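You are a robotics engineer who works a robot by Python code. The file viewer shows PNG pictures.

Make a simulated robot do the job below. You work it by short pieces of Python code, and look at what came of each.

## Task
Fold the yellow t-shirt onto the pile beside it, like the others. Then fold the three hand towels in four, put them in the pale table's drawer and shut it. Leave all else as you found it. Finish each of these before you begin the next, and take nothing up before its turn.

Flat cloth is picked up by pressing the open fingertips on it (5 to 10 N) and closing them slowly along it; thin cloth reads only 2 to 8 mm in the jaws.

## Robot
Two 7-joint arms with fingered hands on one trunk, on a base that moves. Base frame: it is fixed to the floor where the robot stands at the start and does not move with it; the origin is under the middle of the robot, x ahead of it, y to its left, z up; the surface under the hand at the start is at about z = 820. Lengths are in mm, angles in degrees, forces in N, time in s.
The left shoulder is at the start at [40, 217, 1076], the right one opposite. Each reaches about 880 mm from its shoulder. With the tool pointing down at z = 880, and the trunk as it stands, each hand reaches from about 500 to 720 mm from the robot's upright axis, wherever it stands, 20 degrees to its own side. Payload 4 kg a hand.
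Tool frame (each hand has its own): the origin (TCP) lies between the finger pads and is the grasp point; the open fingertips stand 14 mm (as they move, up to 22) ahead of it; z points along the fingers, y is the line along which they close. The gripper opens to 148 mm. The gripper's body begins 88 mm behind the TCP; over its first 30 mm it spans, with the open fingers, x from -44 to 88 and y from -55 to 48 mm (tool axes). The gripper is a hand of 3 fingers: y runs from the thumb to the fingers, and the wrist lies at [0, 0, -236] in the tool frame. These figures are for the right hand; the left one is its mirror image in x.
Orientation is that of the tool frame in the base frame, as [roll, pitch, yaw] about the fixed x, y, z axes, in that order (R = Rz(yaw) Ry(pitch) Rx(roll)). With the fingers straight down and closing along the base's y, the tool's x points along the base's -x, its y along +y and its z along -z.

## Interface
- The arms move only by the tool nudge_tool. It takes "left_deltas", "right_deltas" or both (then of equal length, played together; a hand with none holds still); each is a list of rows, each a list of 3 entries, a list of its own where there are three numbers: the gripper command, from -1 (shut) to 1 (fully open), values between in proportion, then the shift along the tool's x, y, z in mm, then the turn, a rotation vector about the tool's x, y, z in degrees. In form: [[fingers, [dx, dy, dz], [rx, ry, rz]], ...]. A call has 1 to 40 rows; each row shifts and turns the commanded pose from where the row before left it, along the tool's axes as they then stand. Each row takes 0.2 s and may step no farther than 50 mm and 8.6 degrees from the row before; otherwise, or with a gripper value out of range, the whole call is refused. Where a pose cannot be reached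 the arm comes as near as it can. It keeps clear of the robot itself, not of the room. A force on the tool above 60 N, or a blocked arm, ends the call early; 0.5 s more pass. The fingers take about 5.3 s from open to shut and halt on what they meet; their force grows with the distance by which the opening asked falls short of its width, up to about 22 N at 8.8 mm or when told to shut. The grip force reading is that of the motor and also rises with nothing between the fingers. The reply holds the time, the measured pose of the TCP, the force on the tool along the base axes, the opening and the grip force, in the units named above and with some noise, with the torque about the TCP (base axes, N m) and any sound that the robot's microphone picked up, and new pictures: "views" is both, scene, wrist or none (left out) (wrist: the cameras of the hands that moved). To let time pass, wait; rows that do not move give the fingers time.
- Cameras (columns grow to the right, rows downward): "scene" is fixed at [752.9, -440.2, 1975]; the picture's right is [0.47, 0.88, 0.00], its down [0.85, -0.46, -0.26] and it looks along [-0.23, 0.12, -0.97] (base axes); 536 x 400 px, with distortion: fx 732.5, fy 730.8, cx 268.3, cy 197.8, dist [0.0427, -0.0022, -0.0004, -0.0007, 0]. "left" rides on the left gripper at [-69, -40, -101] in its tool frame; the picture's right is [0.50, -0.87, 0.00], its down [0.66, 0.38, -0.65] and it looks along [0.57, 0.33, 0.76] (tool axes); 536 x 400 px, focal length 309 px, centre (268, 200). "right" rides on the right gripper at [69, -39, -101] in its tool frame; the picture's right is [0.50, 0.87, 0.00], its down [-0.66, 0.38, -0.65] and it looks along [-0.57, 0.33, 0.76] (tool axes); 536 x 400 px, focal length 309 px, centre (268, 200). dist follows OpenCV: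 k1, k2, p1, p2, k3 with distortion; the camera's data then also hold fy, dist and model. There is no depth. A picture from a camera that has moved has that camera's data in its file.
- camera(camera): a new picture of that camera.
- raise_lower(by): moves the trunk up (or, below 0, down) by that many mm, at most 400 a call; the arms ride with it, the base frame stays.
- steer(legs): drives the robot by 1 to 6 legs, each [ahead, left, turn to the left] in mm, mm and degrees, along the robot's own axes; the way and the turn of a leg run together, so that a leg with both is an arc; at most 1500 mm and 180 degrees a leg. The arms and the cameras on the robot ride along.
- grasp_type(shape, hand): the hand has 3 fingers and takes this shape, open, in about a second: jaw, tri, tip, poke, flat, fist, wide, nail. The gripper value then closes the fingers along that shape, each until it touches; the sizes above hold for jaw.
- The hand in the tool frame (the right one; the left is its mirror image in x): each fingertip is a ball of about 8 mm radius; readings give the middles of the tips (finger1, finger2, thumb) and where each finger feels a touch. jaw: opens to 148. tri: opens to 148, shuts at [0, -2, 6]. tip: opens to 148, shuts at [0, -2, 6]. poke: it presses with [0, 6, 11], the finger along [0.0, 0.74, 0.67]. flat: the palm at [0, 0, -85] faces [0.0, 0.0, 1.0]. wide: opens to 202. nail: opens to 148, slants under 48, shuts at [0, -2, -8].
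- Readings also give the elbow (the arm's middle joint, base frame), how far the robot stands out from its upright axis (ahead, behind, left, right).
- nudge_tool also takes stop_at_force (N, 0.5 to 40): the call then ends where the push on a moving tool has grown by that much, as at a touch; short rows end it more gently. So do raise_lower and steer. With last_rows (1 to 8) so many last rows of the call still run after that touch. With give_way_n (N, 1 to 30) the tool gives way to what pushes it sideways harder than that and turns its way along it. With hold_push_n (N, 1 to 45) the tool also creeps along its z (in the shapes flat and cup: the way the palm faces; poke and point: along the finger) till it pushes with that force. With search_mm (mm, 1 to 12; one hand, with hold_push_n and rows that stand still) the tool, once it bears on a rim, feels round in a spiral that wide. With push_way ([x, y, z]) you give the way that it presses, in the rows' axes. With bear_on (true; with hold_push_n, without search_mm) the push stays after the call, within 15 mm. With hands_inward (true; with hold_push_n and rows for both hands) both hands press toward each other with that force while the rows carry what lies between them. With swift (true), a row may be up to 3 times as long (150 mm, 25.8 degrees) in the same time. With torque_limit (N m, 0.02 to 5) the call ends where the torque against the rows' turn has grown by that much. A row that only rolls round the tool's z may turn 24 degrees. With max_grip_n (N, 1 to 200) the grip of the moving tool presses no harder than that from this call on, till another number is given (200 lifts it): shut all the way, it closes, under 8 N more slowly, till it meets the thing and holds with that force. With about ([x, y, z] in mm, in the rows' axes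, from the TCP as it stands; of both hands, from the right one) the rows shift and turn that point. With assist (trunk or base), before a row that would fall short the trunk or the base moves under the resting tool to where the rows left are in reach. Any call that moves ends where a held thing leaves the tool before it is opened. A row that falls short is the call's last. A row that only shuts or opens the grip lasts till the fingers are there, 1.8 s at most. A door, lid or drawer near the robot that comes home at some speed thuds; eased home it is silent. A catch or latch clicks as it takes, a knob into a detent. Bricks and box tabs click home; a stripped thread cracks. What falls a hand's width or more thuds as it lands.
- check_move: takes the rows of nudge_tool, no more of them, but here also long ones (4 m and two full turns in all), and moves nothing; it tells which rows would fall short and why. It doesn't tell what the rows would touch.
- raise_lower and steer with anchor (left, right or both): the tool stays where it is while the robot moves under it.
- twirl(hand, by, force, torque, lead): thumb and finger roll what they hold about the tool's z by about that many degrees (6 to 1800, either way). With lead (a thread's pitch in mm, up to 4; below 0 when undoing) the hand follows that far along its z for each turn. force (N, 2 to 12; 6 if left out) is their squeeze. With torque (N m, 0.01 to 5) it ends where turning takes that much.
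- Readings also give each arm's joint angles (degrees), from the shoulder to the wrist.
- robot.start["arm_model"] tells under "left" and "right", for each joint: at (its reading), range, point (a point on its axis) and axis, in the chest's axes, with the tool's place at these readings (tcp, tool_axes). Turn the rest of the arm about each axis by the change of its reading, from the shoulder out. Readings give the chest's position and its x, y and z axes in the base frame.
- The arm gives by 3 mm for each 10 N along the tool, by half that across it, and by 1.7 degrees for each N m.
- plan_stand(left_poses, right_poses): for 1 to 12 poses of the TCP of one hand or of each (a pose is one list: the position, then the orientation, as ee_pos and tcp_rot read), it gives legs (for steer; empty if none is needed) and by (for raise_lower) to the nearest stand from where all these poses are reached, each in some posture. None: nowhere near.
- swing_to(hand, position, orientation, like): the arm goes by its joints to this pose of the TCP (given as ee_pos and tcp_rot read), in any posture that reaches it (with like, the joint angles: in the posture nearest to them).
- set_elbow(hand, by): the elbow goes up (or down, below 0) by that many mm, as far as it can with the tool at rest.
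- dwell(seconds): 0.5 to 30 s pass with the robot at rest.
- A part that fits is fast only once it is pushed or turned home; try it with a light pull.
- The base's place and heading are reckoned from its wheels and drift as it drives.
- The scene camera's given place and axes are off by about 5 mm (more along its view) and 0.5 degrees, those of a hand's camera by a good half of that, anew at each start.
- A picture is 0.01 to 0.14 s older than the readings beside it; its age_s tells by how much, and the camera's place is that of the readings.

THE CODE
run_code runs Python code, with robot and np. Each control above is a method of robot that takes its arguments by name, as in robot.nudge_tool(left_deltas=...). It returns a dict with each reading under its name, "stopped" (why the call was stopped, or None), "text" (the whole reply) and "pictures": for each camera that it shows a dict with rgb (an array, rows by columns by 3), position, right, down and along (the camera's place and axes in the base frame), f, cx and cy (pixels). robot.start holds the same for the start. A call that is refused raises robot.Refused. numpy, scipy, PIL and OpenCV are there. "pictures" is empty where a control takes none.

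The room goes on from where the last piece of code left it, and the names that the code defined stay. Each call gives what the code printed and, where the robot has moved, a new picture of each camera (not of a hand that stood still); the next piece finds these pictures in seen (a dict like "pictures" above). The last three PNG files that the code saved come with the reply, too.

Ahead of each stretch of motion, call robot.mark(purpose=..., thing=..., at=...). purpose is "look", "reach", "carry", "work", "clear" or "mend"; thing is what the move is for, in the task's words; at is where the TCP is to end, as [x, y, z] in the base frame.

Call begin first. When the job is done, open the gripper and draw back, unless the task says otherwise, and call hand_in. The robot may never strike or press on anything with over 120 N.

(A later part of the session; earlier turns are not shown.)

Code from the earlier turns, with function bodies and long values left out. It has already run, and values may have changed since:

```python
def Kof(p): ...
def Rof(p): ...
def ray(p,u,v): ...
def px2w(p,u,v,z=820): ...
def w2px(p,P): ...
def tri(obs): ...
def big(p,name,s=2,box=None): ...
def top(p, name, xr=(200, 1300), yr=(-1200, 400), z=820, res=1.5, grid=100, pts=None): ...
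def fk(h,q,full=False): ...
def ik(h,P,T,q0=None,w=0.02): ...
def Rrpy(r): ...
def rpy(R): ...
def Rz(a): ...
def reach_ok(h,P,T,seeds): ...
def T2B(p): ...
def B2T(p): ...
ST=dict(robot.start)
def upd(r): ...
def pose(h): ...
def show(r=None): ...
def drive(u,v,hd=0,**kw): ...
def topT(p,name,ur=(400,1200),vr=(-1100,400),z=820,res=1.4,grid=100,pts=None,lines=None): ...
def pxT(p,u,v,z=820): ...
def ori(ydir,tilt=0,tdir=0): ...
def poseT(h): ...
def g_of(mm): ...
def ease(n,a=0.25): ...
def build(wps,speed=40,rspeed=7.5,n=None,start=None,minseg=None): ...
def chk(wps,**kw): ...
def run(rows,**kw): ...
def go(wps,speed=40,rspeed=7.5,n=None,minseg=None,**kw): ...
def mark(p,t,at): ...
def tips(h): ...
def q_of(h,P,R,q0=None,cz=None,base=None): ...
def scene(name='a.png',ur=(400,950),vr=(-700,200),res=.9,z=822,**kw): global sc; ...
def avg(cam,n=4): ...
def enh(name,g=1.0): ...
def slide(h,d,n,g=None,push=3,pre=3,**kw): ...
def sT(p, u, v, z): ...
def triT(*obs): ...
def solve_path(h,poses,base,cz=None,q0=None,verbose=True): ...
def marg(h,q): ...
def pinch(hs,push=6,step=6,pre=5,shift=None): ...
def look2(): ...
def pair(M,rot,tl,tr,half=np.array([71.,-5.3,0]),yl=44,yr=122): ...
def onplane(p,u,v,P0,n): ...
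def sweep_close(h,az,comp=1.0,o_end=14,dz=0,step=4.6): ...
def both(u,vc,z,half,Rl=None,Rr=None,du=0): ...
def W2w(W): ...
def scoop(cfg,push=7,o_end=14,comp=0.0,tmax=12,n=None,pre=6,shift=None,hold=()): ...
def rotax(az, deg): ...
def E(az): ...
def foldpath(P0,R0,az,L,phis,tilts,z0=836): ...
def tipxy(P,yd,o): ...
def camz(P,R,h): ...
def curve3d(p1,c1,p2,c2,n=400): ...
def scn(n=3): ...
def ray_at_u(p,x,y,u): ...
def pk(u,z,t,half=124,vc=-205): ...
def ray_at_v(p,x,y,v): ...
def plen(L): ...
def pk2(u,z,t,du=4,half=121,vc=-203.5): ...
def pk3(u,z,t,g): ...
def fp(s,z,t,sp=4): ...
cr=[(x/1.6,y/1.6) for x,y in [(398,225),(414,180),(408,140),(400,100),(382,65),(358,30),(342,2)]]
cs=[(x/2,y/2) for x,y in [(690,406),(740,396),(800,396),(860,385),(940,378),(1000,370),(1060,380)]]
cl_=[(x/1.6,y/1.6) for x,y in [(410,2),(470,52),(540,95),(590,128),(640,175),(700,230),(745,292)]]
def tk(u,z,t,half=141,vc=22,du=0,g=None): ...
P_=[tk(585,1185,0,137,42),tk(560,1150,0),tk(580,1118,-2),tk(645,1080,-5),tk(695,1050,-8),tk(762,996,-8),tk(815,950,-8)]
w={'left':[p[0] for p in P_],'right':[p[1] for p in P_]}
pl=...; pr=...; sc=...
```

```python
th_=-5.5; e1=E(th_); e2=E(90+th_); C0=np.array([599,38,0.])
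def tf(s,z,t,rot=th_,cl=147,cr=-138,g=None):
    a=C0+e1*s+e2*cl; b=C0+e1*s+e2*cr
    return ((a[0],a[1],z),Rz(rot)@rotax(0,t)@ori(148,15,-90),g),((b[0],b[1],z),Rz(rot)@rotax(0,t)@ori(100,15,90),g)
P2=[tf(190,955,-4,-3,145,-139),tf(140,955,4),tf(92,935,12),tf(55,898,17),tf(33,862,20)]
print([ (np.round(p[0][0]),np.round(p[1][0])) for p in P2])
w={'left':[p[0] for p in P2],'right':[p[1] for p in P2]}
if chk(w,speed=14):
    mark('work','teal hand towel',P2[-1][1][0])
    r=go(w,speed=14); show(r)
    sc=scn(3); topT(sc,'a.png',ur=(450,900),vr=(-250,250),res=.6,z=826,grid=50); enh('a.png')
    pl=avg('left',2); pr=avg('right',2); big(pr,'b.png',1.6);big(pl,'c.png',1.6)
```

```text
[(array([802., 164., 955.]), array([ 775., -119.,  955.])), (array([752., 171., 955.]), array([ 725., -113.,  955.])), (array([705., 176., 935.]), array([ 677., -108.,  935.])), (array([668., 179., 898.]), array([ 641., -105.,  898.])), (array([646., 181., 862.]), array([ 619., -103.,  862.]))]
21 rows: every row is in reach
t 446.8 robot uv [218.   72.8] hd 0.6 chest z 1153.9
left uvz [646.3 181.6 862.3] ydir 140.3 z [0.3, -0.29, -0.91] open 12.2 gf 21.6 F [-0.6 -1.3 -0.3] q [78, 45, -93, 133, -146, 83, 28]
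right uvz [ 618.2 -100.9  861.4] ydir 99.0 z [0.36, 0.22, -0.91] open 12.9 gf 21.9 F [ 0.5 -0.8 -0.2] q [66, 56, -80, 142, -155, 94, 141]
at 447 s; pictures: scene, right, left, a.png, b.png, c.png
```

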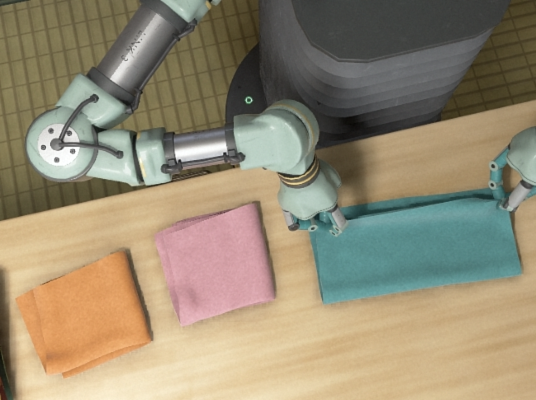

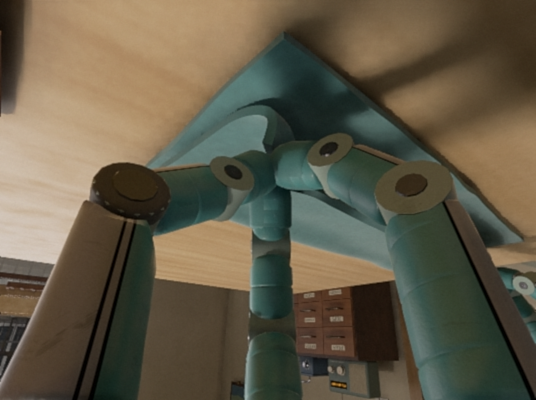

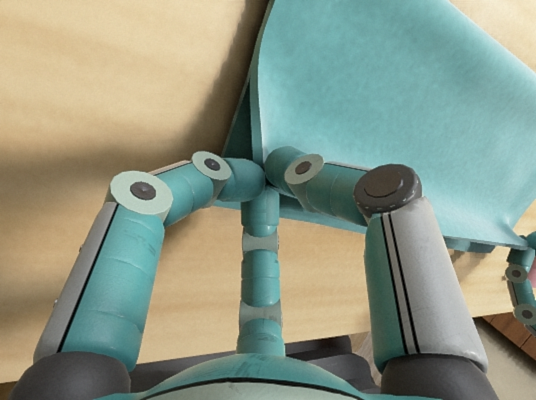

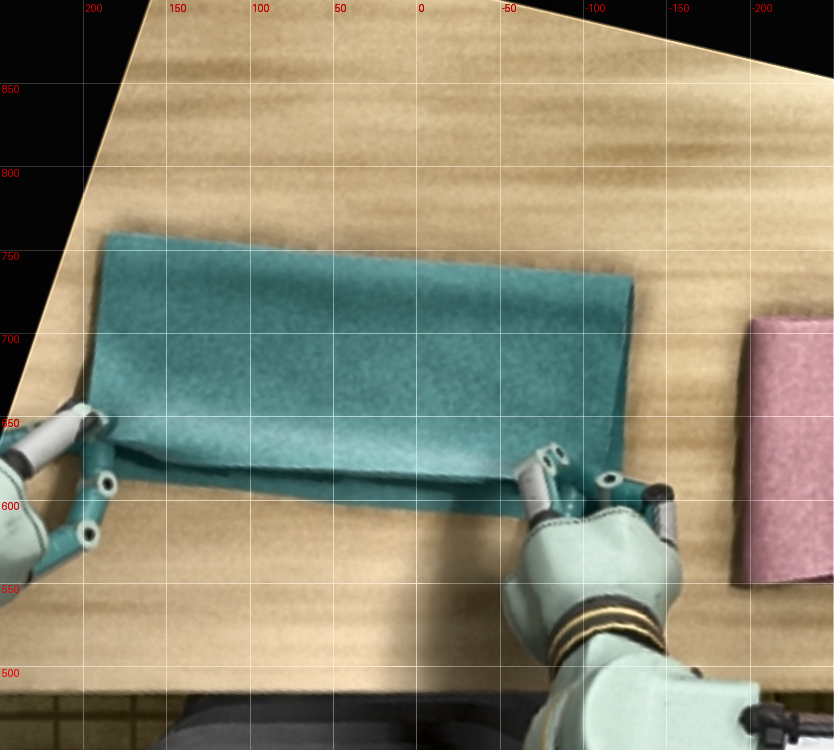

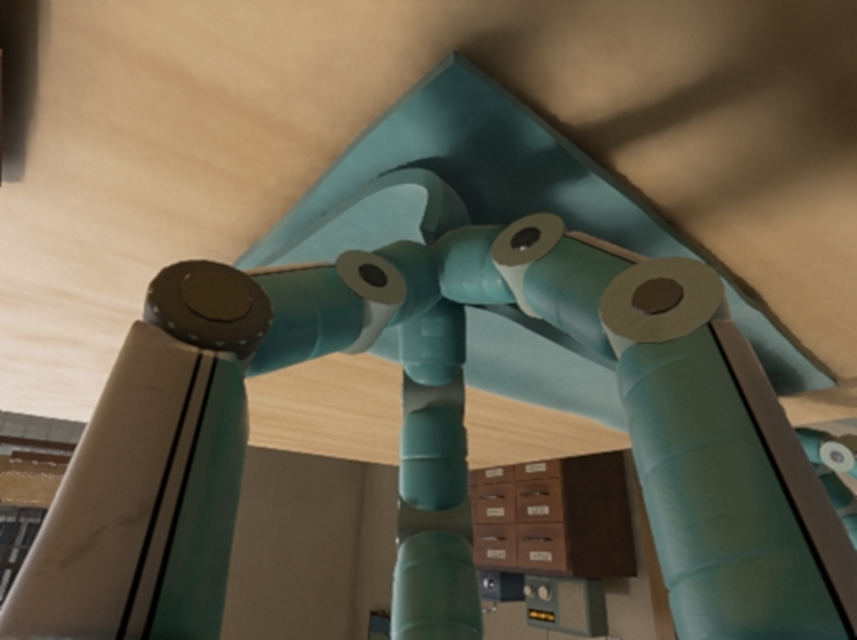

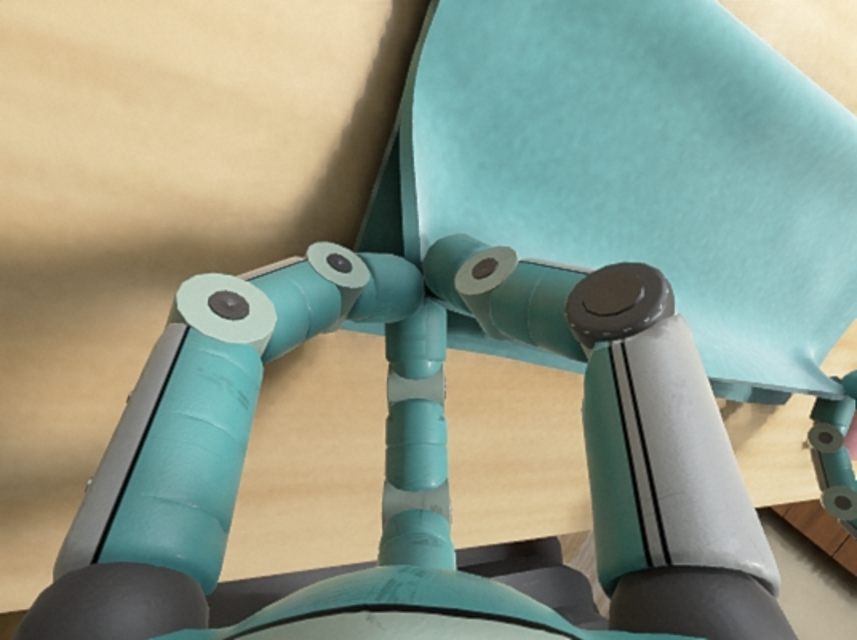

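```python
a=tf(23,850,14)[0]; b=tf(18,850,12)[1]
w1={'left':[a],'right':[b]}
w2={'left':[tf(15,853,12,cl=150,g=g_of(34))[0]],'right':[tf(10,853,9,cr=-141,g=g_of(34))[1]]}
if chk({h:w1[h]+w2[h] for h in w1},speed=6,rspeed=3):
    r=go(w1,speed=6,rspeed=3)
    mark('clear','teal hand towel',tf(8,880,9)[1][0])
    r=go(w2,n=6)
    Rl_=poseT('left')[1]; Rr_=poseT('right')[1]
    w={'left':[(tf(10,880,0,cl=152)[0][0],Rl_,g_of(44)),((680,205,912),ori(160,10,-90),g_of(62)),((752,182,885),ori(178,8,-122),g_of(62))],
       'right':[(tf(6,880,0,cr=-142)[1][0],Rr_,g_of(44)),((600,0,912),ori(110,10,20),g_of(62)),((618,160,885),ori(124,8,-56),g_of(62))]}
    if chk(w,speed=28):
        mark('reach','teal hand towel',(748,168,838))
        r=go(w,speed=28); show(r)
    sc=scn(3); topT(sc,'a.png',ur=(500,850),vr=(-220,250),res=.5,z=826,grid=50); enh('a.png')
    pl=avg('left',2); pr=avg('right',2)
    topT(pl,'b.png',ur=(560,820),vr=(10,250),res=.35,z=826,grid=20)
    topT(pr,'c.png',ur=(560,820),vr=(10,250),res=.35,z=826,grid=20)
```

```text
6 rows: every row is in reach
13 rows: every row is in reach
t 453.4 robot uv [218.   72.8] hd 0.6 chest z 1155.5
left uvz [752.2 182.6 884.6] ydir 177.8 z [-0.08, -0.12, -0.99] open 61.0 gf 0.1 F [-0.   0.4 -0.4] q [86, 27, -90, 86, -117, 101, 25]
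right uvz [617.7 160.8 883.6] ydir 124.1 z [0.08, -0.12, -0.99] open 62.3 gf 0.0 F [ 0.8 -0.4  1.9] q [87, -3, -94, 98, -135, 116, 119]
at 453 s; pictures: scene, right, left, a.png, b.png, c.png
```

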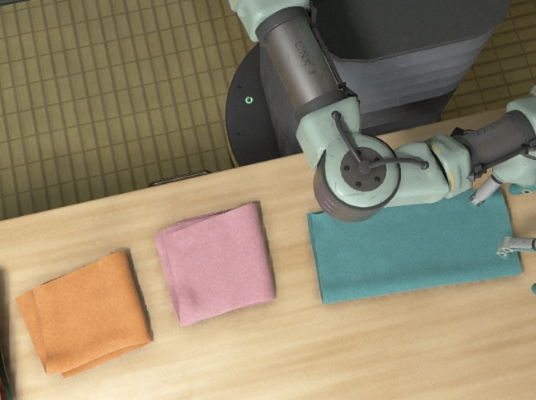

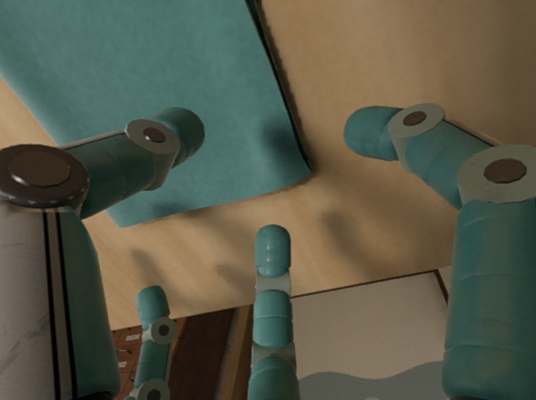

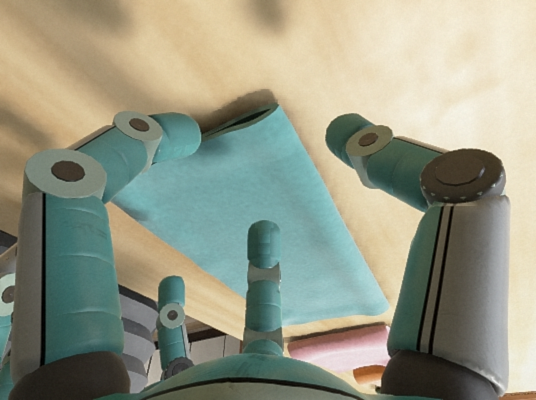

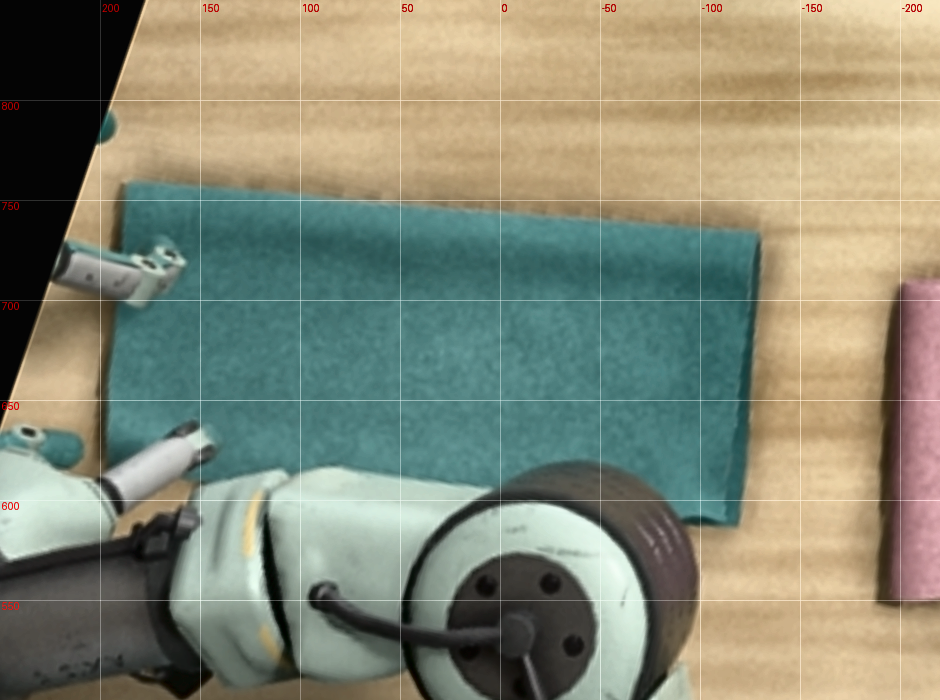

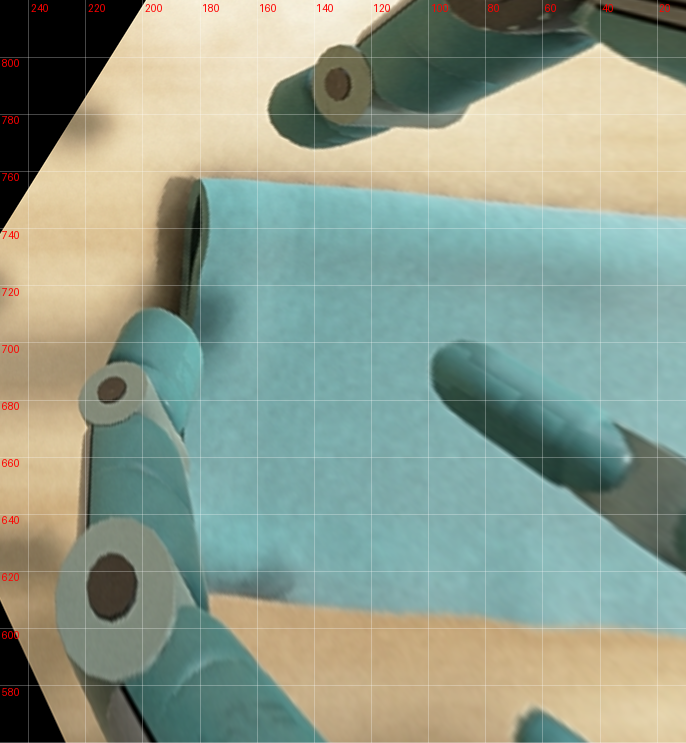

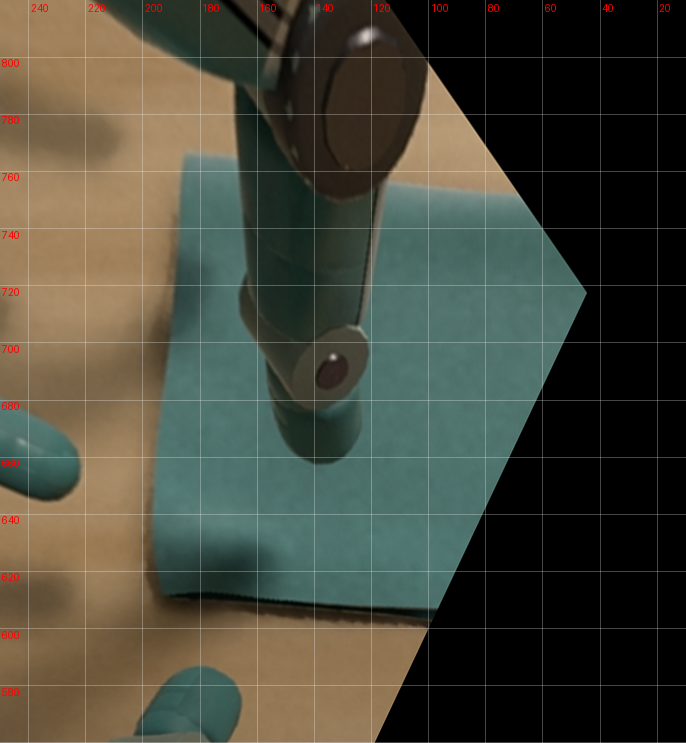

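```python
w={'left':[((747,166,868),ori(178,6,-122),g_of(62)),((746,164.5,844),ori(178,6,-122),g_of(62))],'right':[((623,174,868),ori(123,6,-57),g_of(62)),((624,174.5,844),ori(123,6,-57),g_of(62))]}
r=go(w,speed=10)
r=scoop({'left':(178,6,-122),'right':(123,6,-57)},push=6,comp=0.7,tmax=14,pre=5,shift={'left':(0,0,-4),'right':(0,0,-4)}); show(r)
look2()
```

```text
t 459.4 robot uv [218.   72.8] hd 0.6 chest z 1155.5
left uvz [737.3 151.1 840.4] ydir 177.5 z [-0.12, -0.21, -0.97] open 16.6 gf 22.2 F [-1.3  2.2  5.7] q [80, 26, -88, 85, -116, 95, 27]
right uvz [633.7 159.1 833.6] ydir 122.7 z [0.13, -0.2, -0.97] open 18.4 gf 22.0 F [1.6 0.  4.8] q [84, -7, -101, 92, -140, 114, 120]
at 459 s; pictures: scene, right, left, b.png, c.png
```

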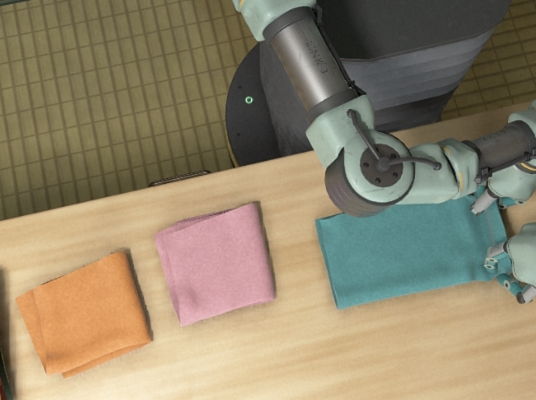

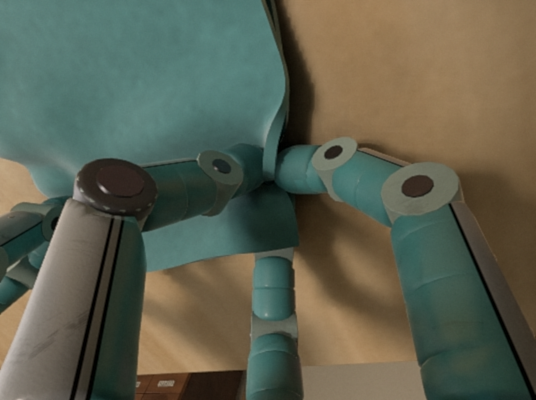

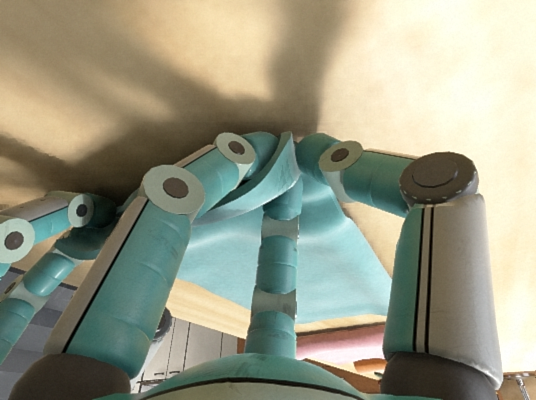

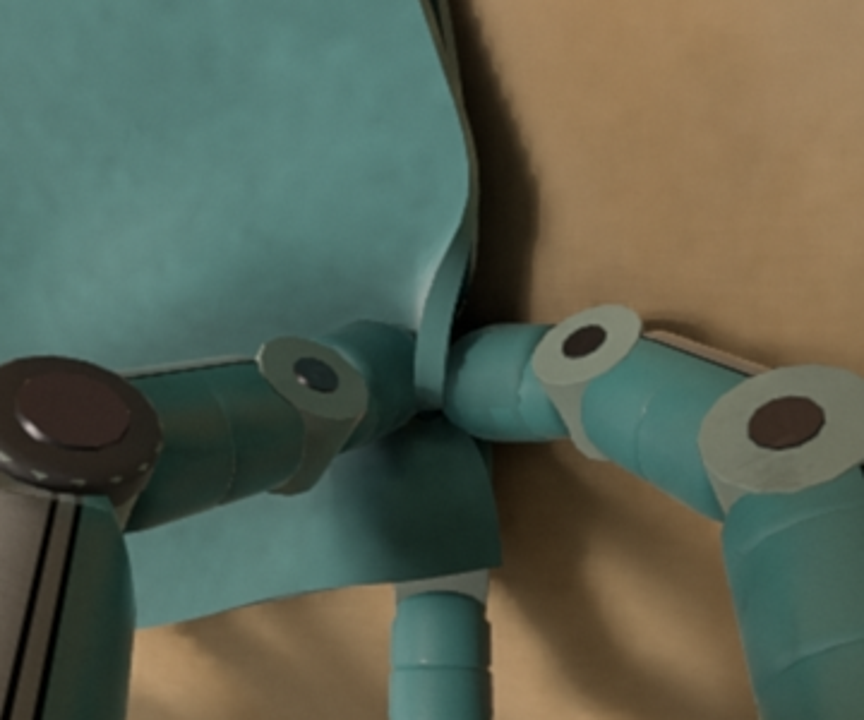

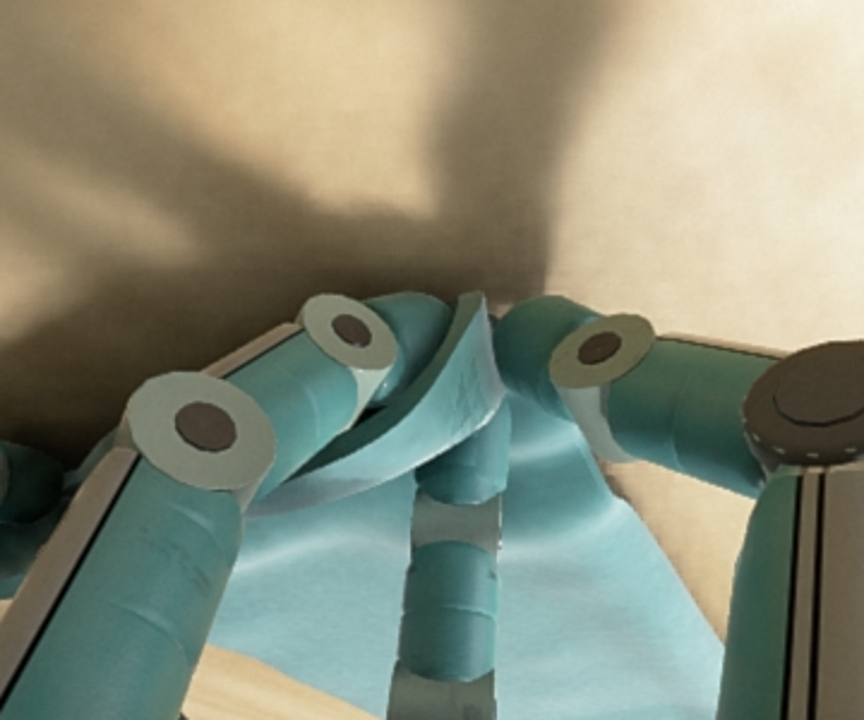

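```python
P0l,R0l=poseT('left'); P0r,R0r=poseT('right')
AZ=-92; ax_=E(AZ); nr=E(AZ+90)
def fp(s,z,t,sp=4):
    return ((np.r_[(P0l+ax_*s+nr*sp)[:2],z],rotax(AZ+180,t)@R0l,None),(np.r_[(P0r+ax_*s-nr*sp)[:2],z],rotax(AZ+180,t)@R0r,None))
pts_=[fp(3,860,0,1),fp(16,893,4,3),fp(48,928,16,4)]
w={'left':[p[0] for p in pts_],'right':[p[1] for p in pts_]}
if chk(w,speed=16):
    mark('work','teal hand towel',(735,-70,880))
    r=go(w,speed=16); show(r)
    sc=scn(2); topT(sc,'a.png',ur=(500,850),vr=(-220,250),res=.5,z=826,grid=50); enh('a.png')
    pl=avg('left',2); pr=avg('right',2); big(pr,'b.png',1.6);big(pl,'c.png',1.6)
```

```text
9 rows: every row is in reach
t 461.7 robot uv [218.   72.8] hd 0.7 chest z 1155.4
left uvz [738.1 100.4 925.2] ydir 179.3 z [-0.12, 0.07, -0.99] open 13.3 gf 22.0 F [-3.7  1.2  0. ] q [94, 10, -96, 77, -116, 112, 29]
right uvz [628.9 109.6 927.2] ydir 121.6 z [0.14, 0.08, -0.99] open 18.2 gf 22.2 F [ 4.4 -0.6  0.3] q [88, 11, -86, 115, -136, 112, 125]
at 462 s; pictures: scene, right, left, a.png, b.png, c.png
```

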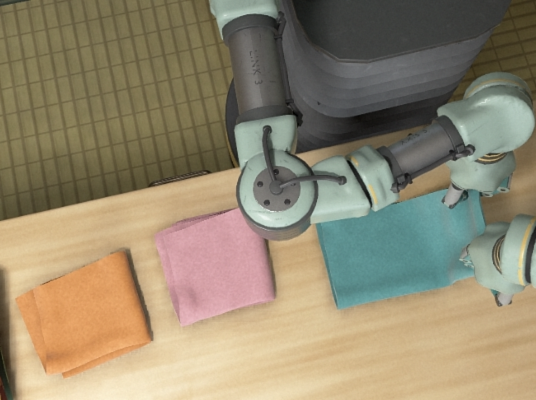

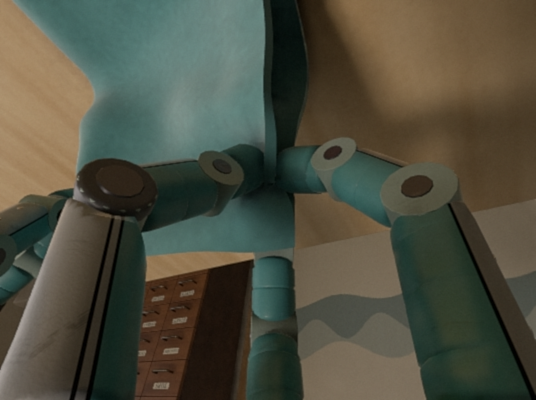

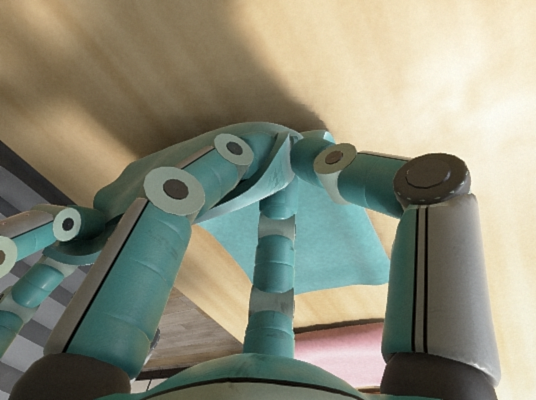

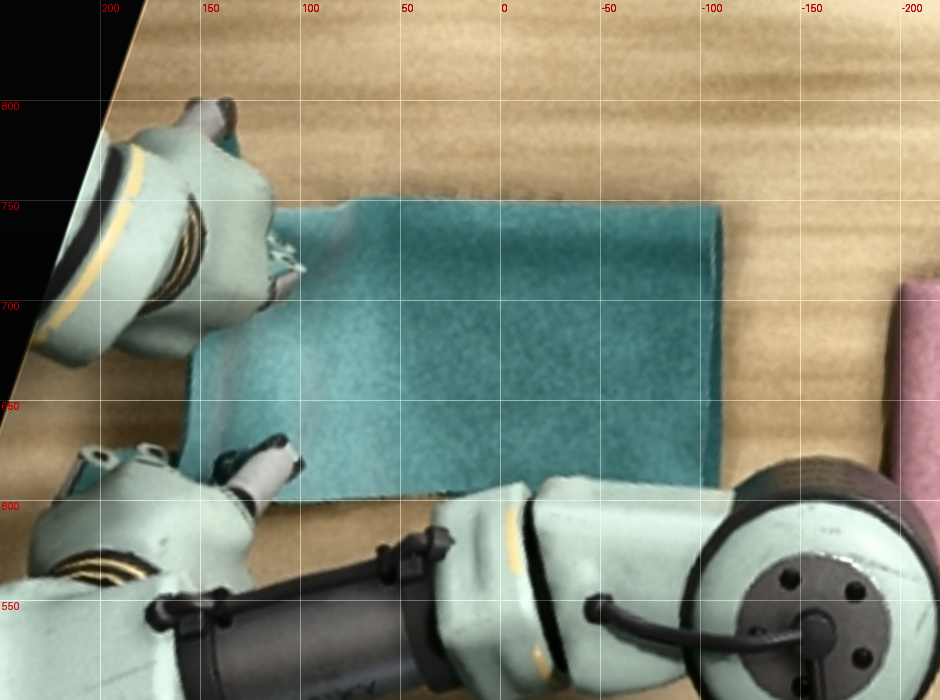

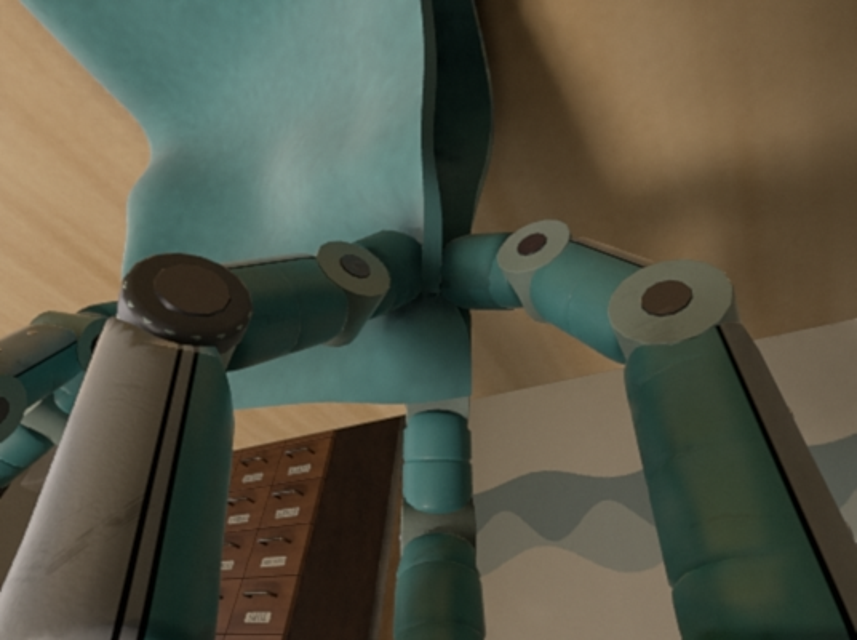

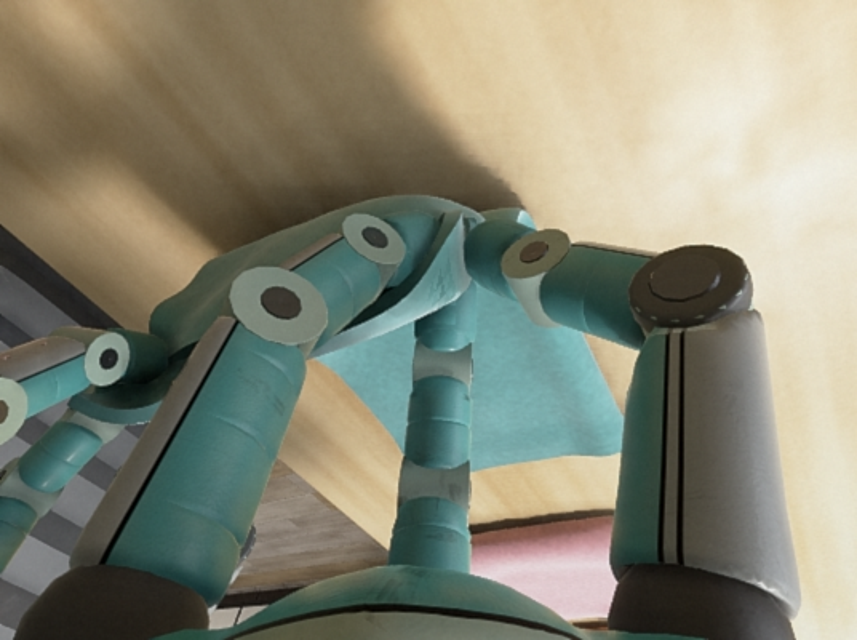

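```python
R_l=lambda t: rotax(90,t)@R0l
R_r=lambda t: rotax(90,t)@R0r
w={'left':[((735,30,921),R_l(24),None)],'right':[((631,38,918),R_r(24),None)]}
if chk(w,speed=14):
    r=go(w,speed=14); show(r)
    r=upd(robot.steer(legs=[[-12,-175,0]],anchor='both')); show(r); print(B2T(ST['right_elbow']))
    sc=scn(2); topT(sc,'a.png',ur=(500,850),vr=(-220,250),res=.5,z=826,grid=50); enh('a.png')
    pl=avg('left',2); pr=avg('right',2); big(pr,'b.png',1.6);big(pl,'c.png',1.6)
```

```text
7 rows: every row is in reach
t 464.6 robot uv [218.   72.8] hd 0.6 chest z 1155.5
left uvz [736.2  31.  920.9] ydir -179.7 z [-0.11, 0.2, -0.97] open 14.5 gf 10.1 F [-0.3  0.2  0.4] q [96, -6, -102, 62, -117, 117, 26]
right uvz [630.2  39.  917.9] ydir 121.7 z [0.13, 0.2, -0.97] open 18.4 gf 21.9 F [-0.2 -0.4 -0.1] q [82, 28, -82, 125, -136, 105, 122]
t 468.8 robot uv [209.2 -98.2] hd 0.3 chest z 1155.5
left uvz [735.7  36.  920.6] ydir -179.7 z [-0.11, 0.21, -0.97] open 14.5 gf 9.9 F [ 0.  -0.4 -0.3] q [99, 19, -105, 83, -117, 113, 24]
right uvz [630.1  44.  918. ] ydir 121.7 z [0.13, 0.2, -0.97] open 18.4 gf 21.8 F [ 0.1 -0.6  0.2] q [83, 0, -84, 100, -139, 106, 126]
[ 612.6 -281.8 1117. ]
at 469 s; pictures: scene, right, left, a.png, b.png, c.png
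```

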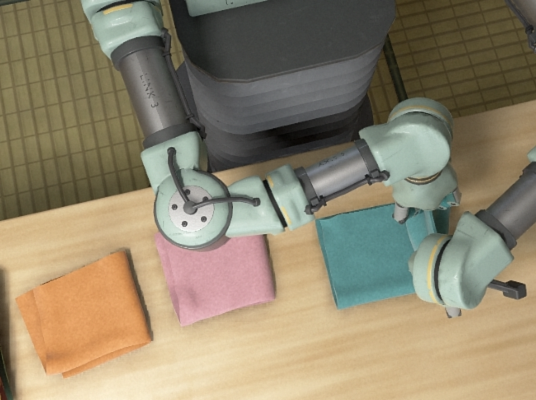

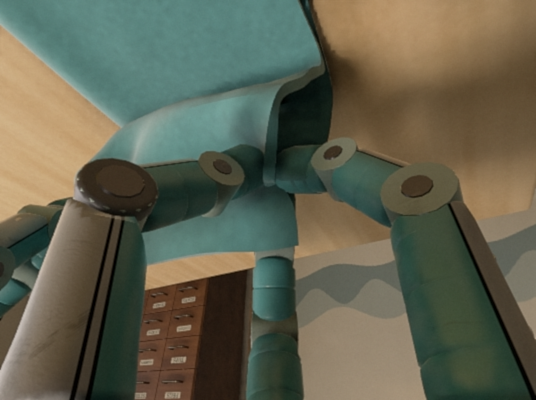

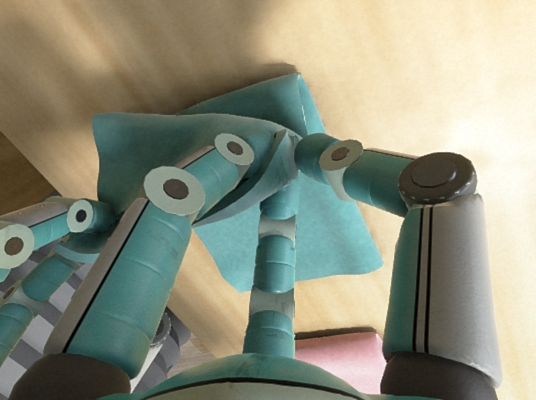

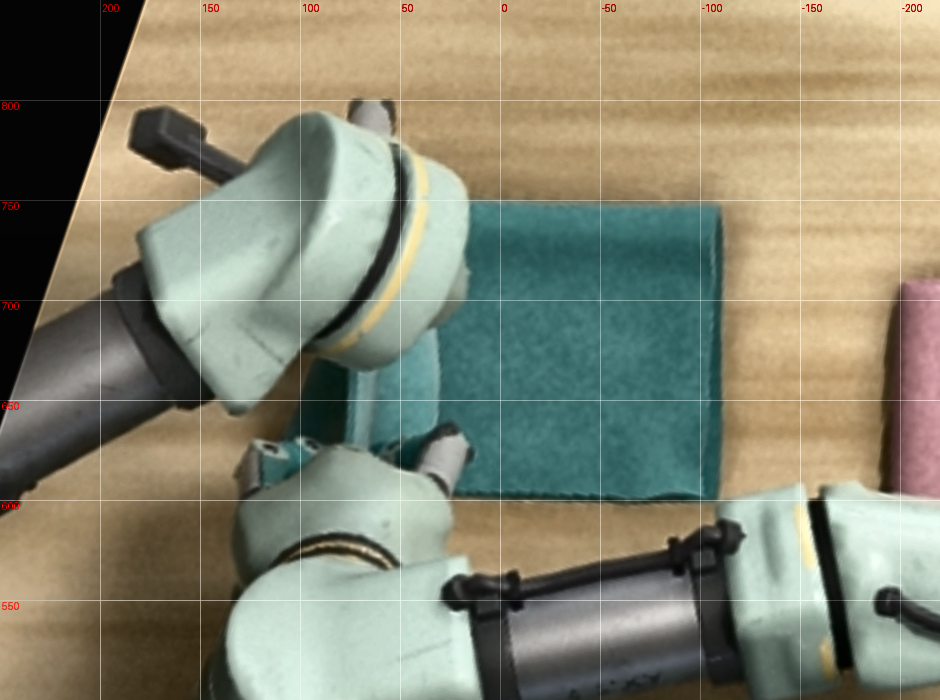

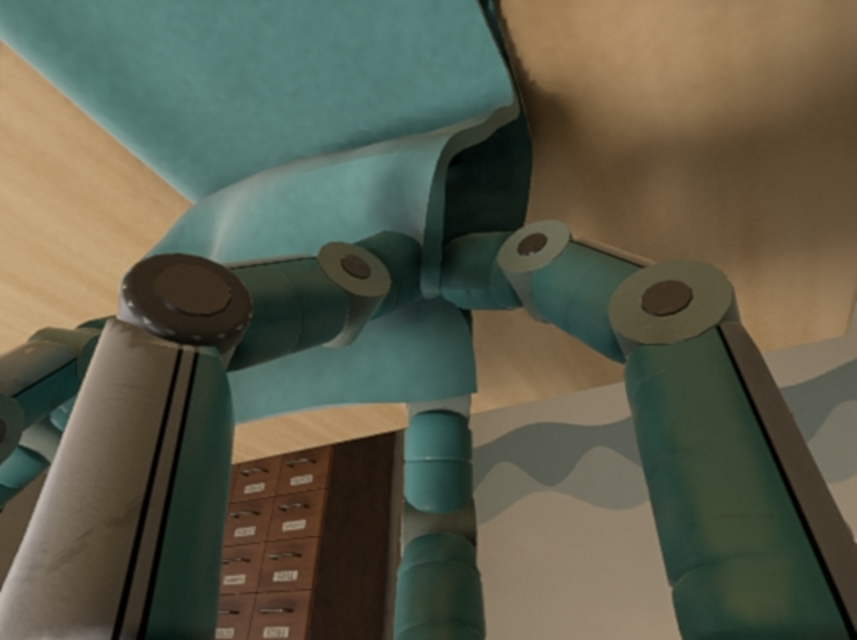

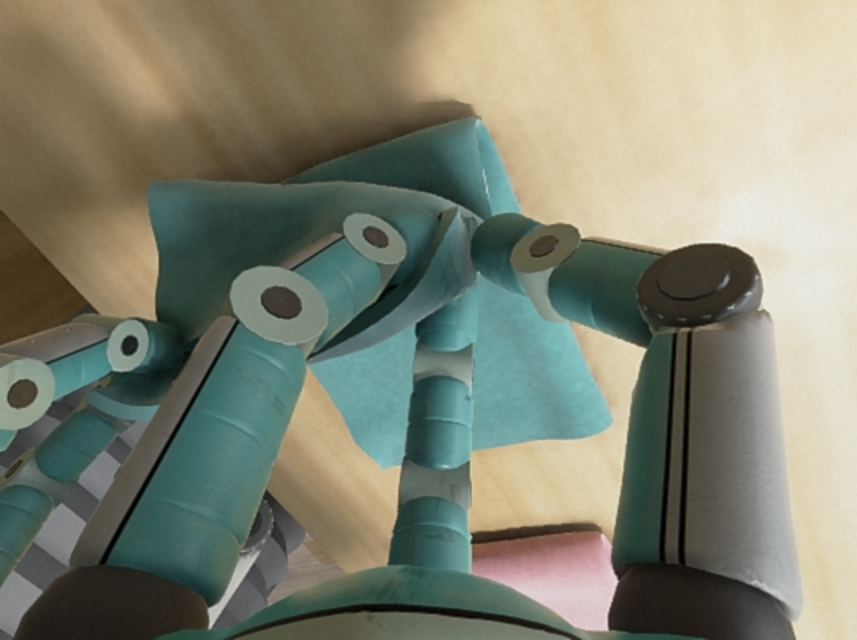

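```python
w={'left':[((735,-12,908),R_l(38),None),((735,-48,884),R_l(50),None)],'right':[((629,-5,903),R_r(38),None),((627,-42,874),R_r(50),None)]}
if chk(w,speed=12,rspeed=5):
    r=go(w,speed=12,rspeed=5); show(r); print(B2T(ST['right_elbow']))
    sc=scn(3); topT(sc,'a.png',ur=(500,850),vr=(-220,250),res=.5,z=826,grid=50); enh('a.png')
    pl=avg('left',2); pr=avg('right',2); big(pr,'b.png',1.6);big(pl,'c.png',1.6)
```

```text
10 rows: every row is in reach
t 471.3 robot uv [209.1 -98.1] hd 0.3 chest z 1155.5
left uvz [734.9 -50.2 884.1] ydir -176.5 z [-0.12, 0.61, -0.78] open 14.3 gf 9.4 F [-1.5  0.9  0.3] q [96, -13, -125, 53, -120, 127, 16]
right uvz [627.3 -43.7 874.7] ydir 126.3 z [0.14, 0.62, -0.78] open 17.9 gf 21.5 F [ 0.2 -1.2 -0.2] q [59, 27, -71, 121, -142, 81, 125]
[ 545.4 -455.5  991. ]
at 471 s; pictures: scene, right, left, a.png, b.png, c.png
```

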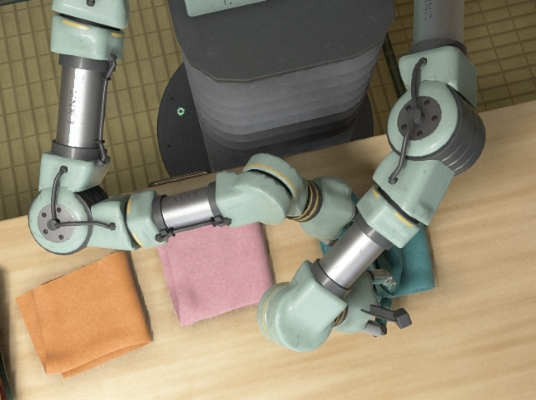

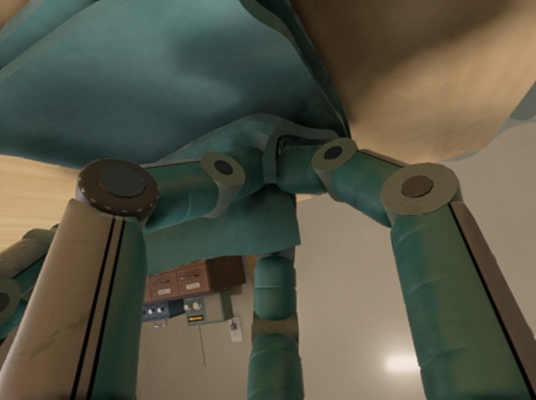

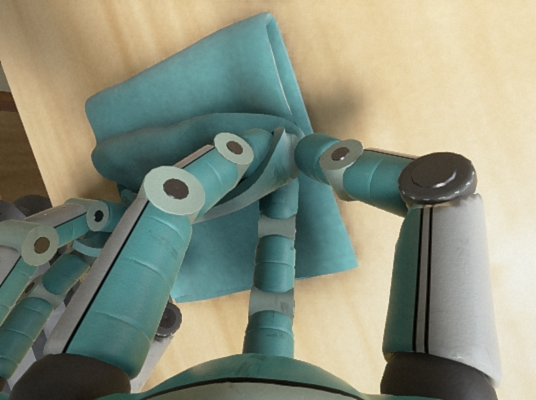

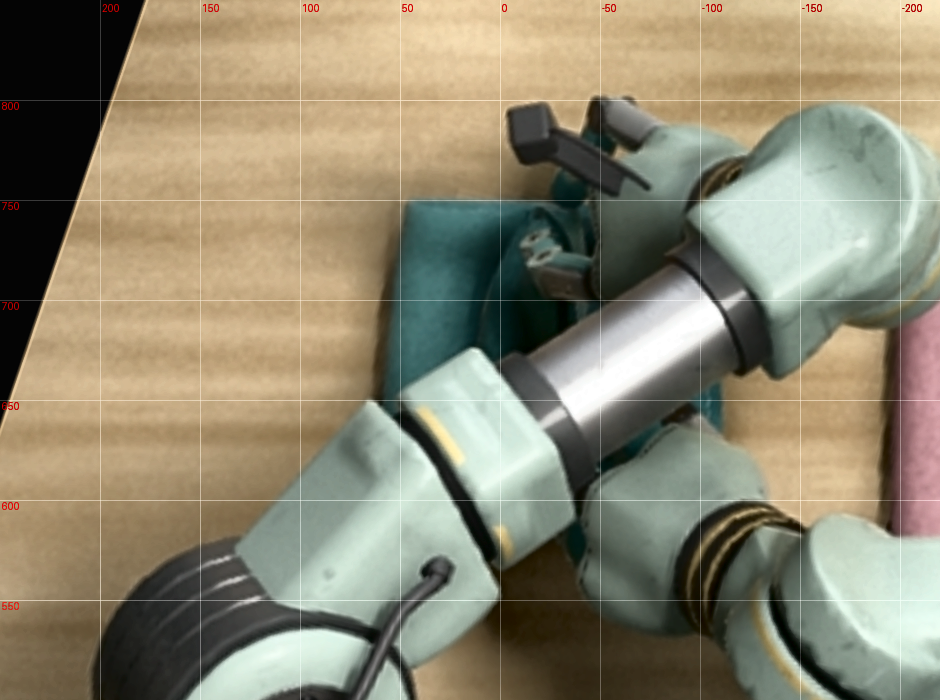

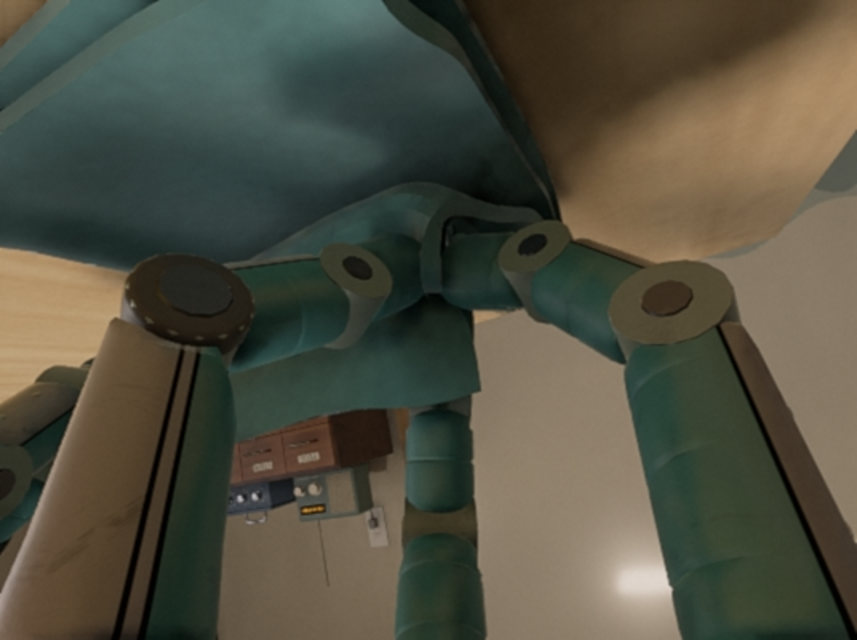

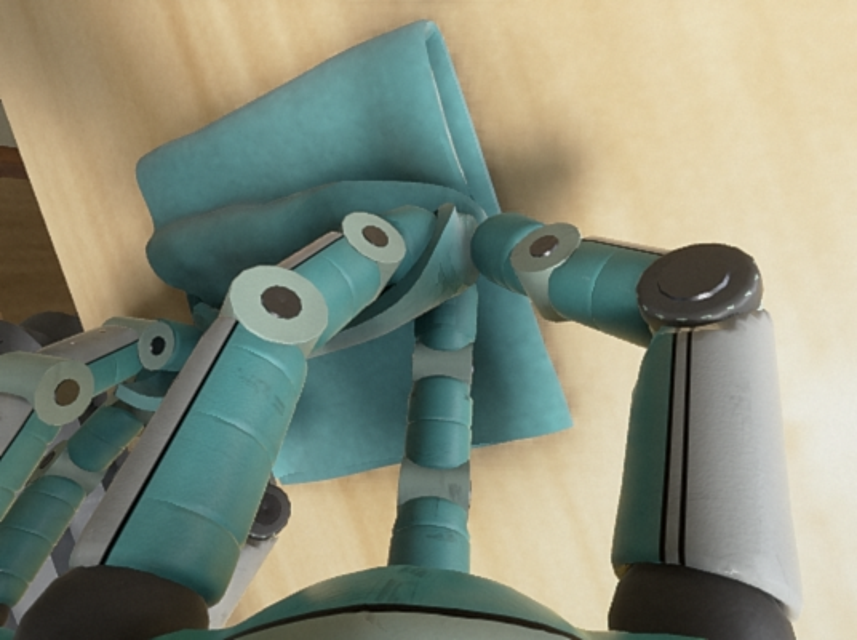

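```python
w1={'left':[((736,-58,875),R_l(52),None)],'right':[((626,-64,868),R_r(52),None)]}
w2={'left':[((737,-76,874),R_l(48),g_of(34))],'right':[((624,-82,870),R_r(48),g_of(34))]}
w3={'left':[((738,-112,890),R_l(36),None),((735,-100,935),R_l(15),None),((700,40,945),ori(185,15,-100),None),((665,110,920),ori(200,22,-90),None)],
    'right':[((618,-118,890),R_r(40),None),((590,-160,935),R_r(28),None),((570,-190,960),R_r(22),None),((565,-200,965),R_r(20),None)]}
if chk({h:w1[h]+w2[h]+w3[h][:2] for h in w1},speed=12,rspeed=5):
    r=go(w1,speed=7,rspeed=4)
    mark('clear','teal hand towel',(735,-100,935))
    r=go(w2,n=6)
    if chk(w3,speed=24):
        r=go(w3,speed=24); show(r)
    sc=scn(3); topT(sc,'a.png',ur=(530,800),vr=(-170,130),res=.35,z=835,grid=50); enh('a.png')
    pl=avg('left',2); pr=avg('right',2); big(pr,'b.png',1.6);big(pl,'c.png',1.6)
```

```text
15 rows: every row is in reach
17 rows: every row is in reach
t 479.4 robot uv [209.1 -98.1] hd 0.3 chest z 1149.9
left uvz [663.7 110.  919.8] ydir -161.1 z [0.01, -0.38, -0.92] open 36.6 gf 0.1 F [ 0.3  0.7 -0.3] q [77, 56, -74, 111, -110, 94, 45]
right uvz [ 564.4 -199.1  965.8] ydir 121.3 z [0.13, 0.14, -0.98] open 34.0 gf 0.1 F [ 0.1 -0.4  0.6] q [88, 36, -75, 139, -129, 115, 123]
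at 479 s; pictures: scene, right, left, a.png, b.png, c.png
```

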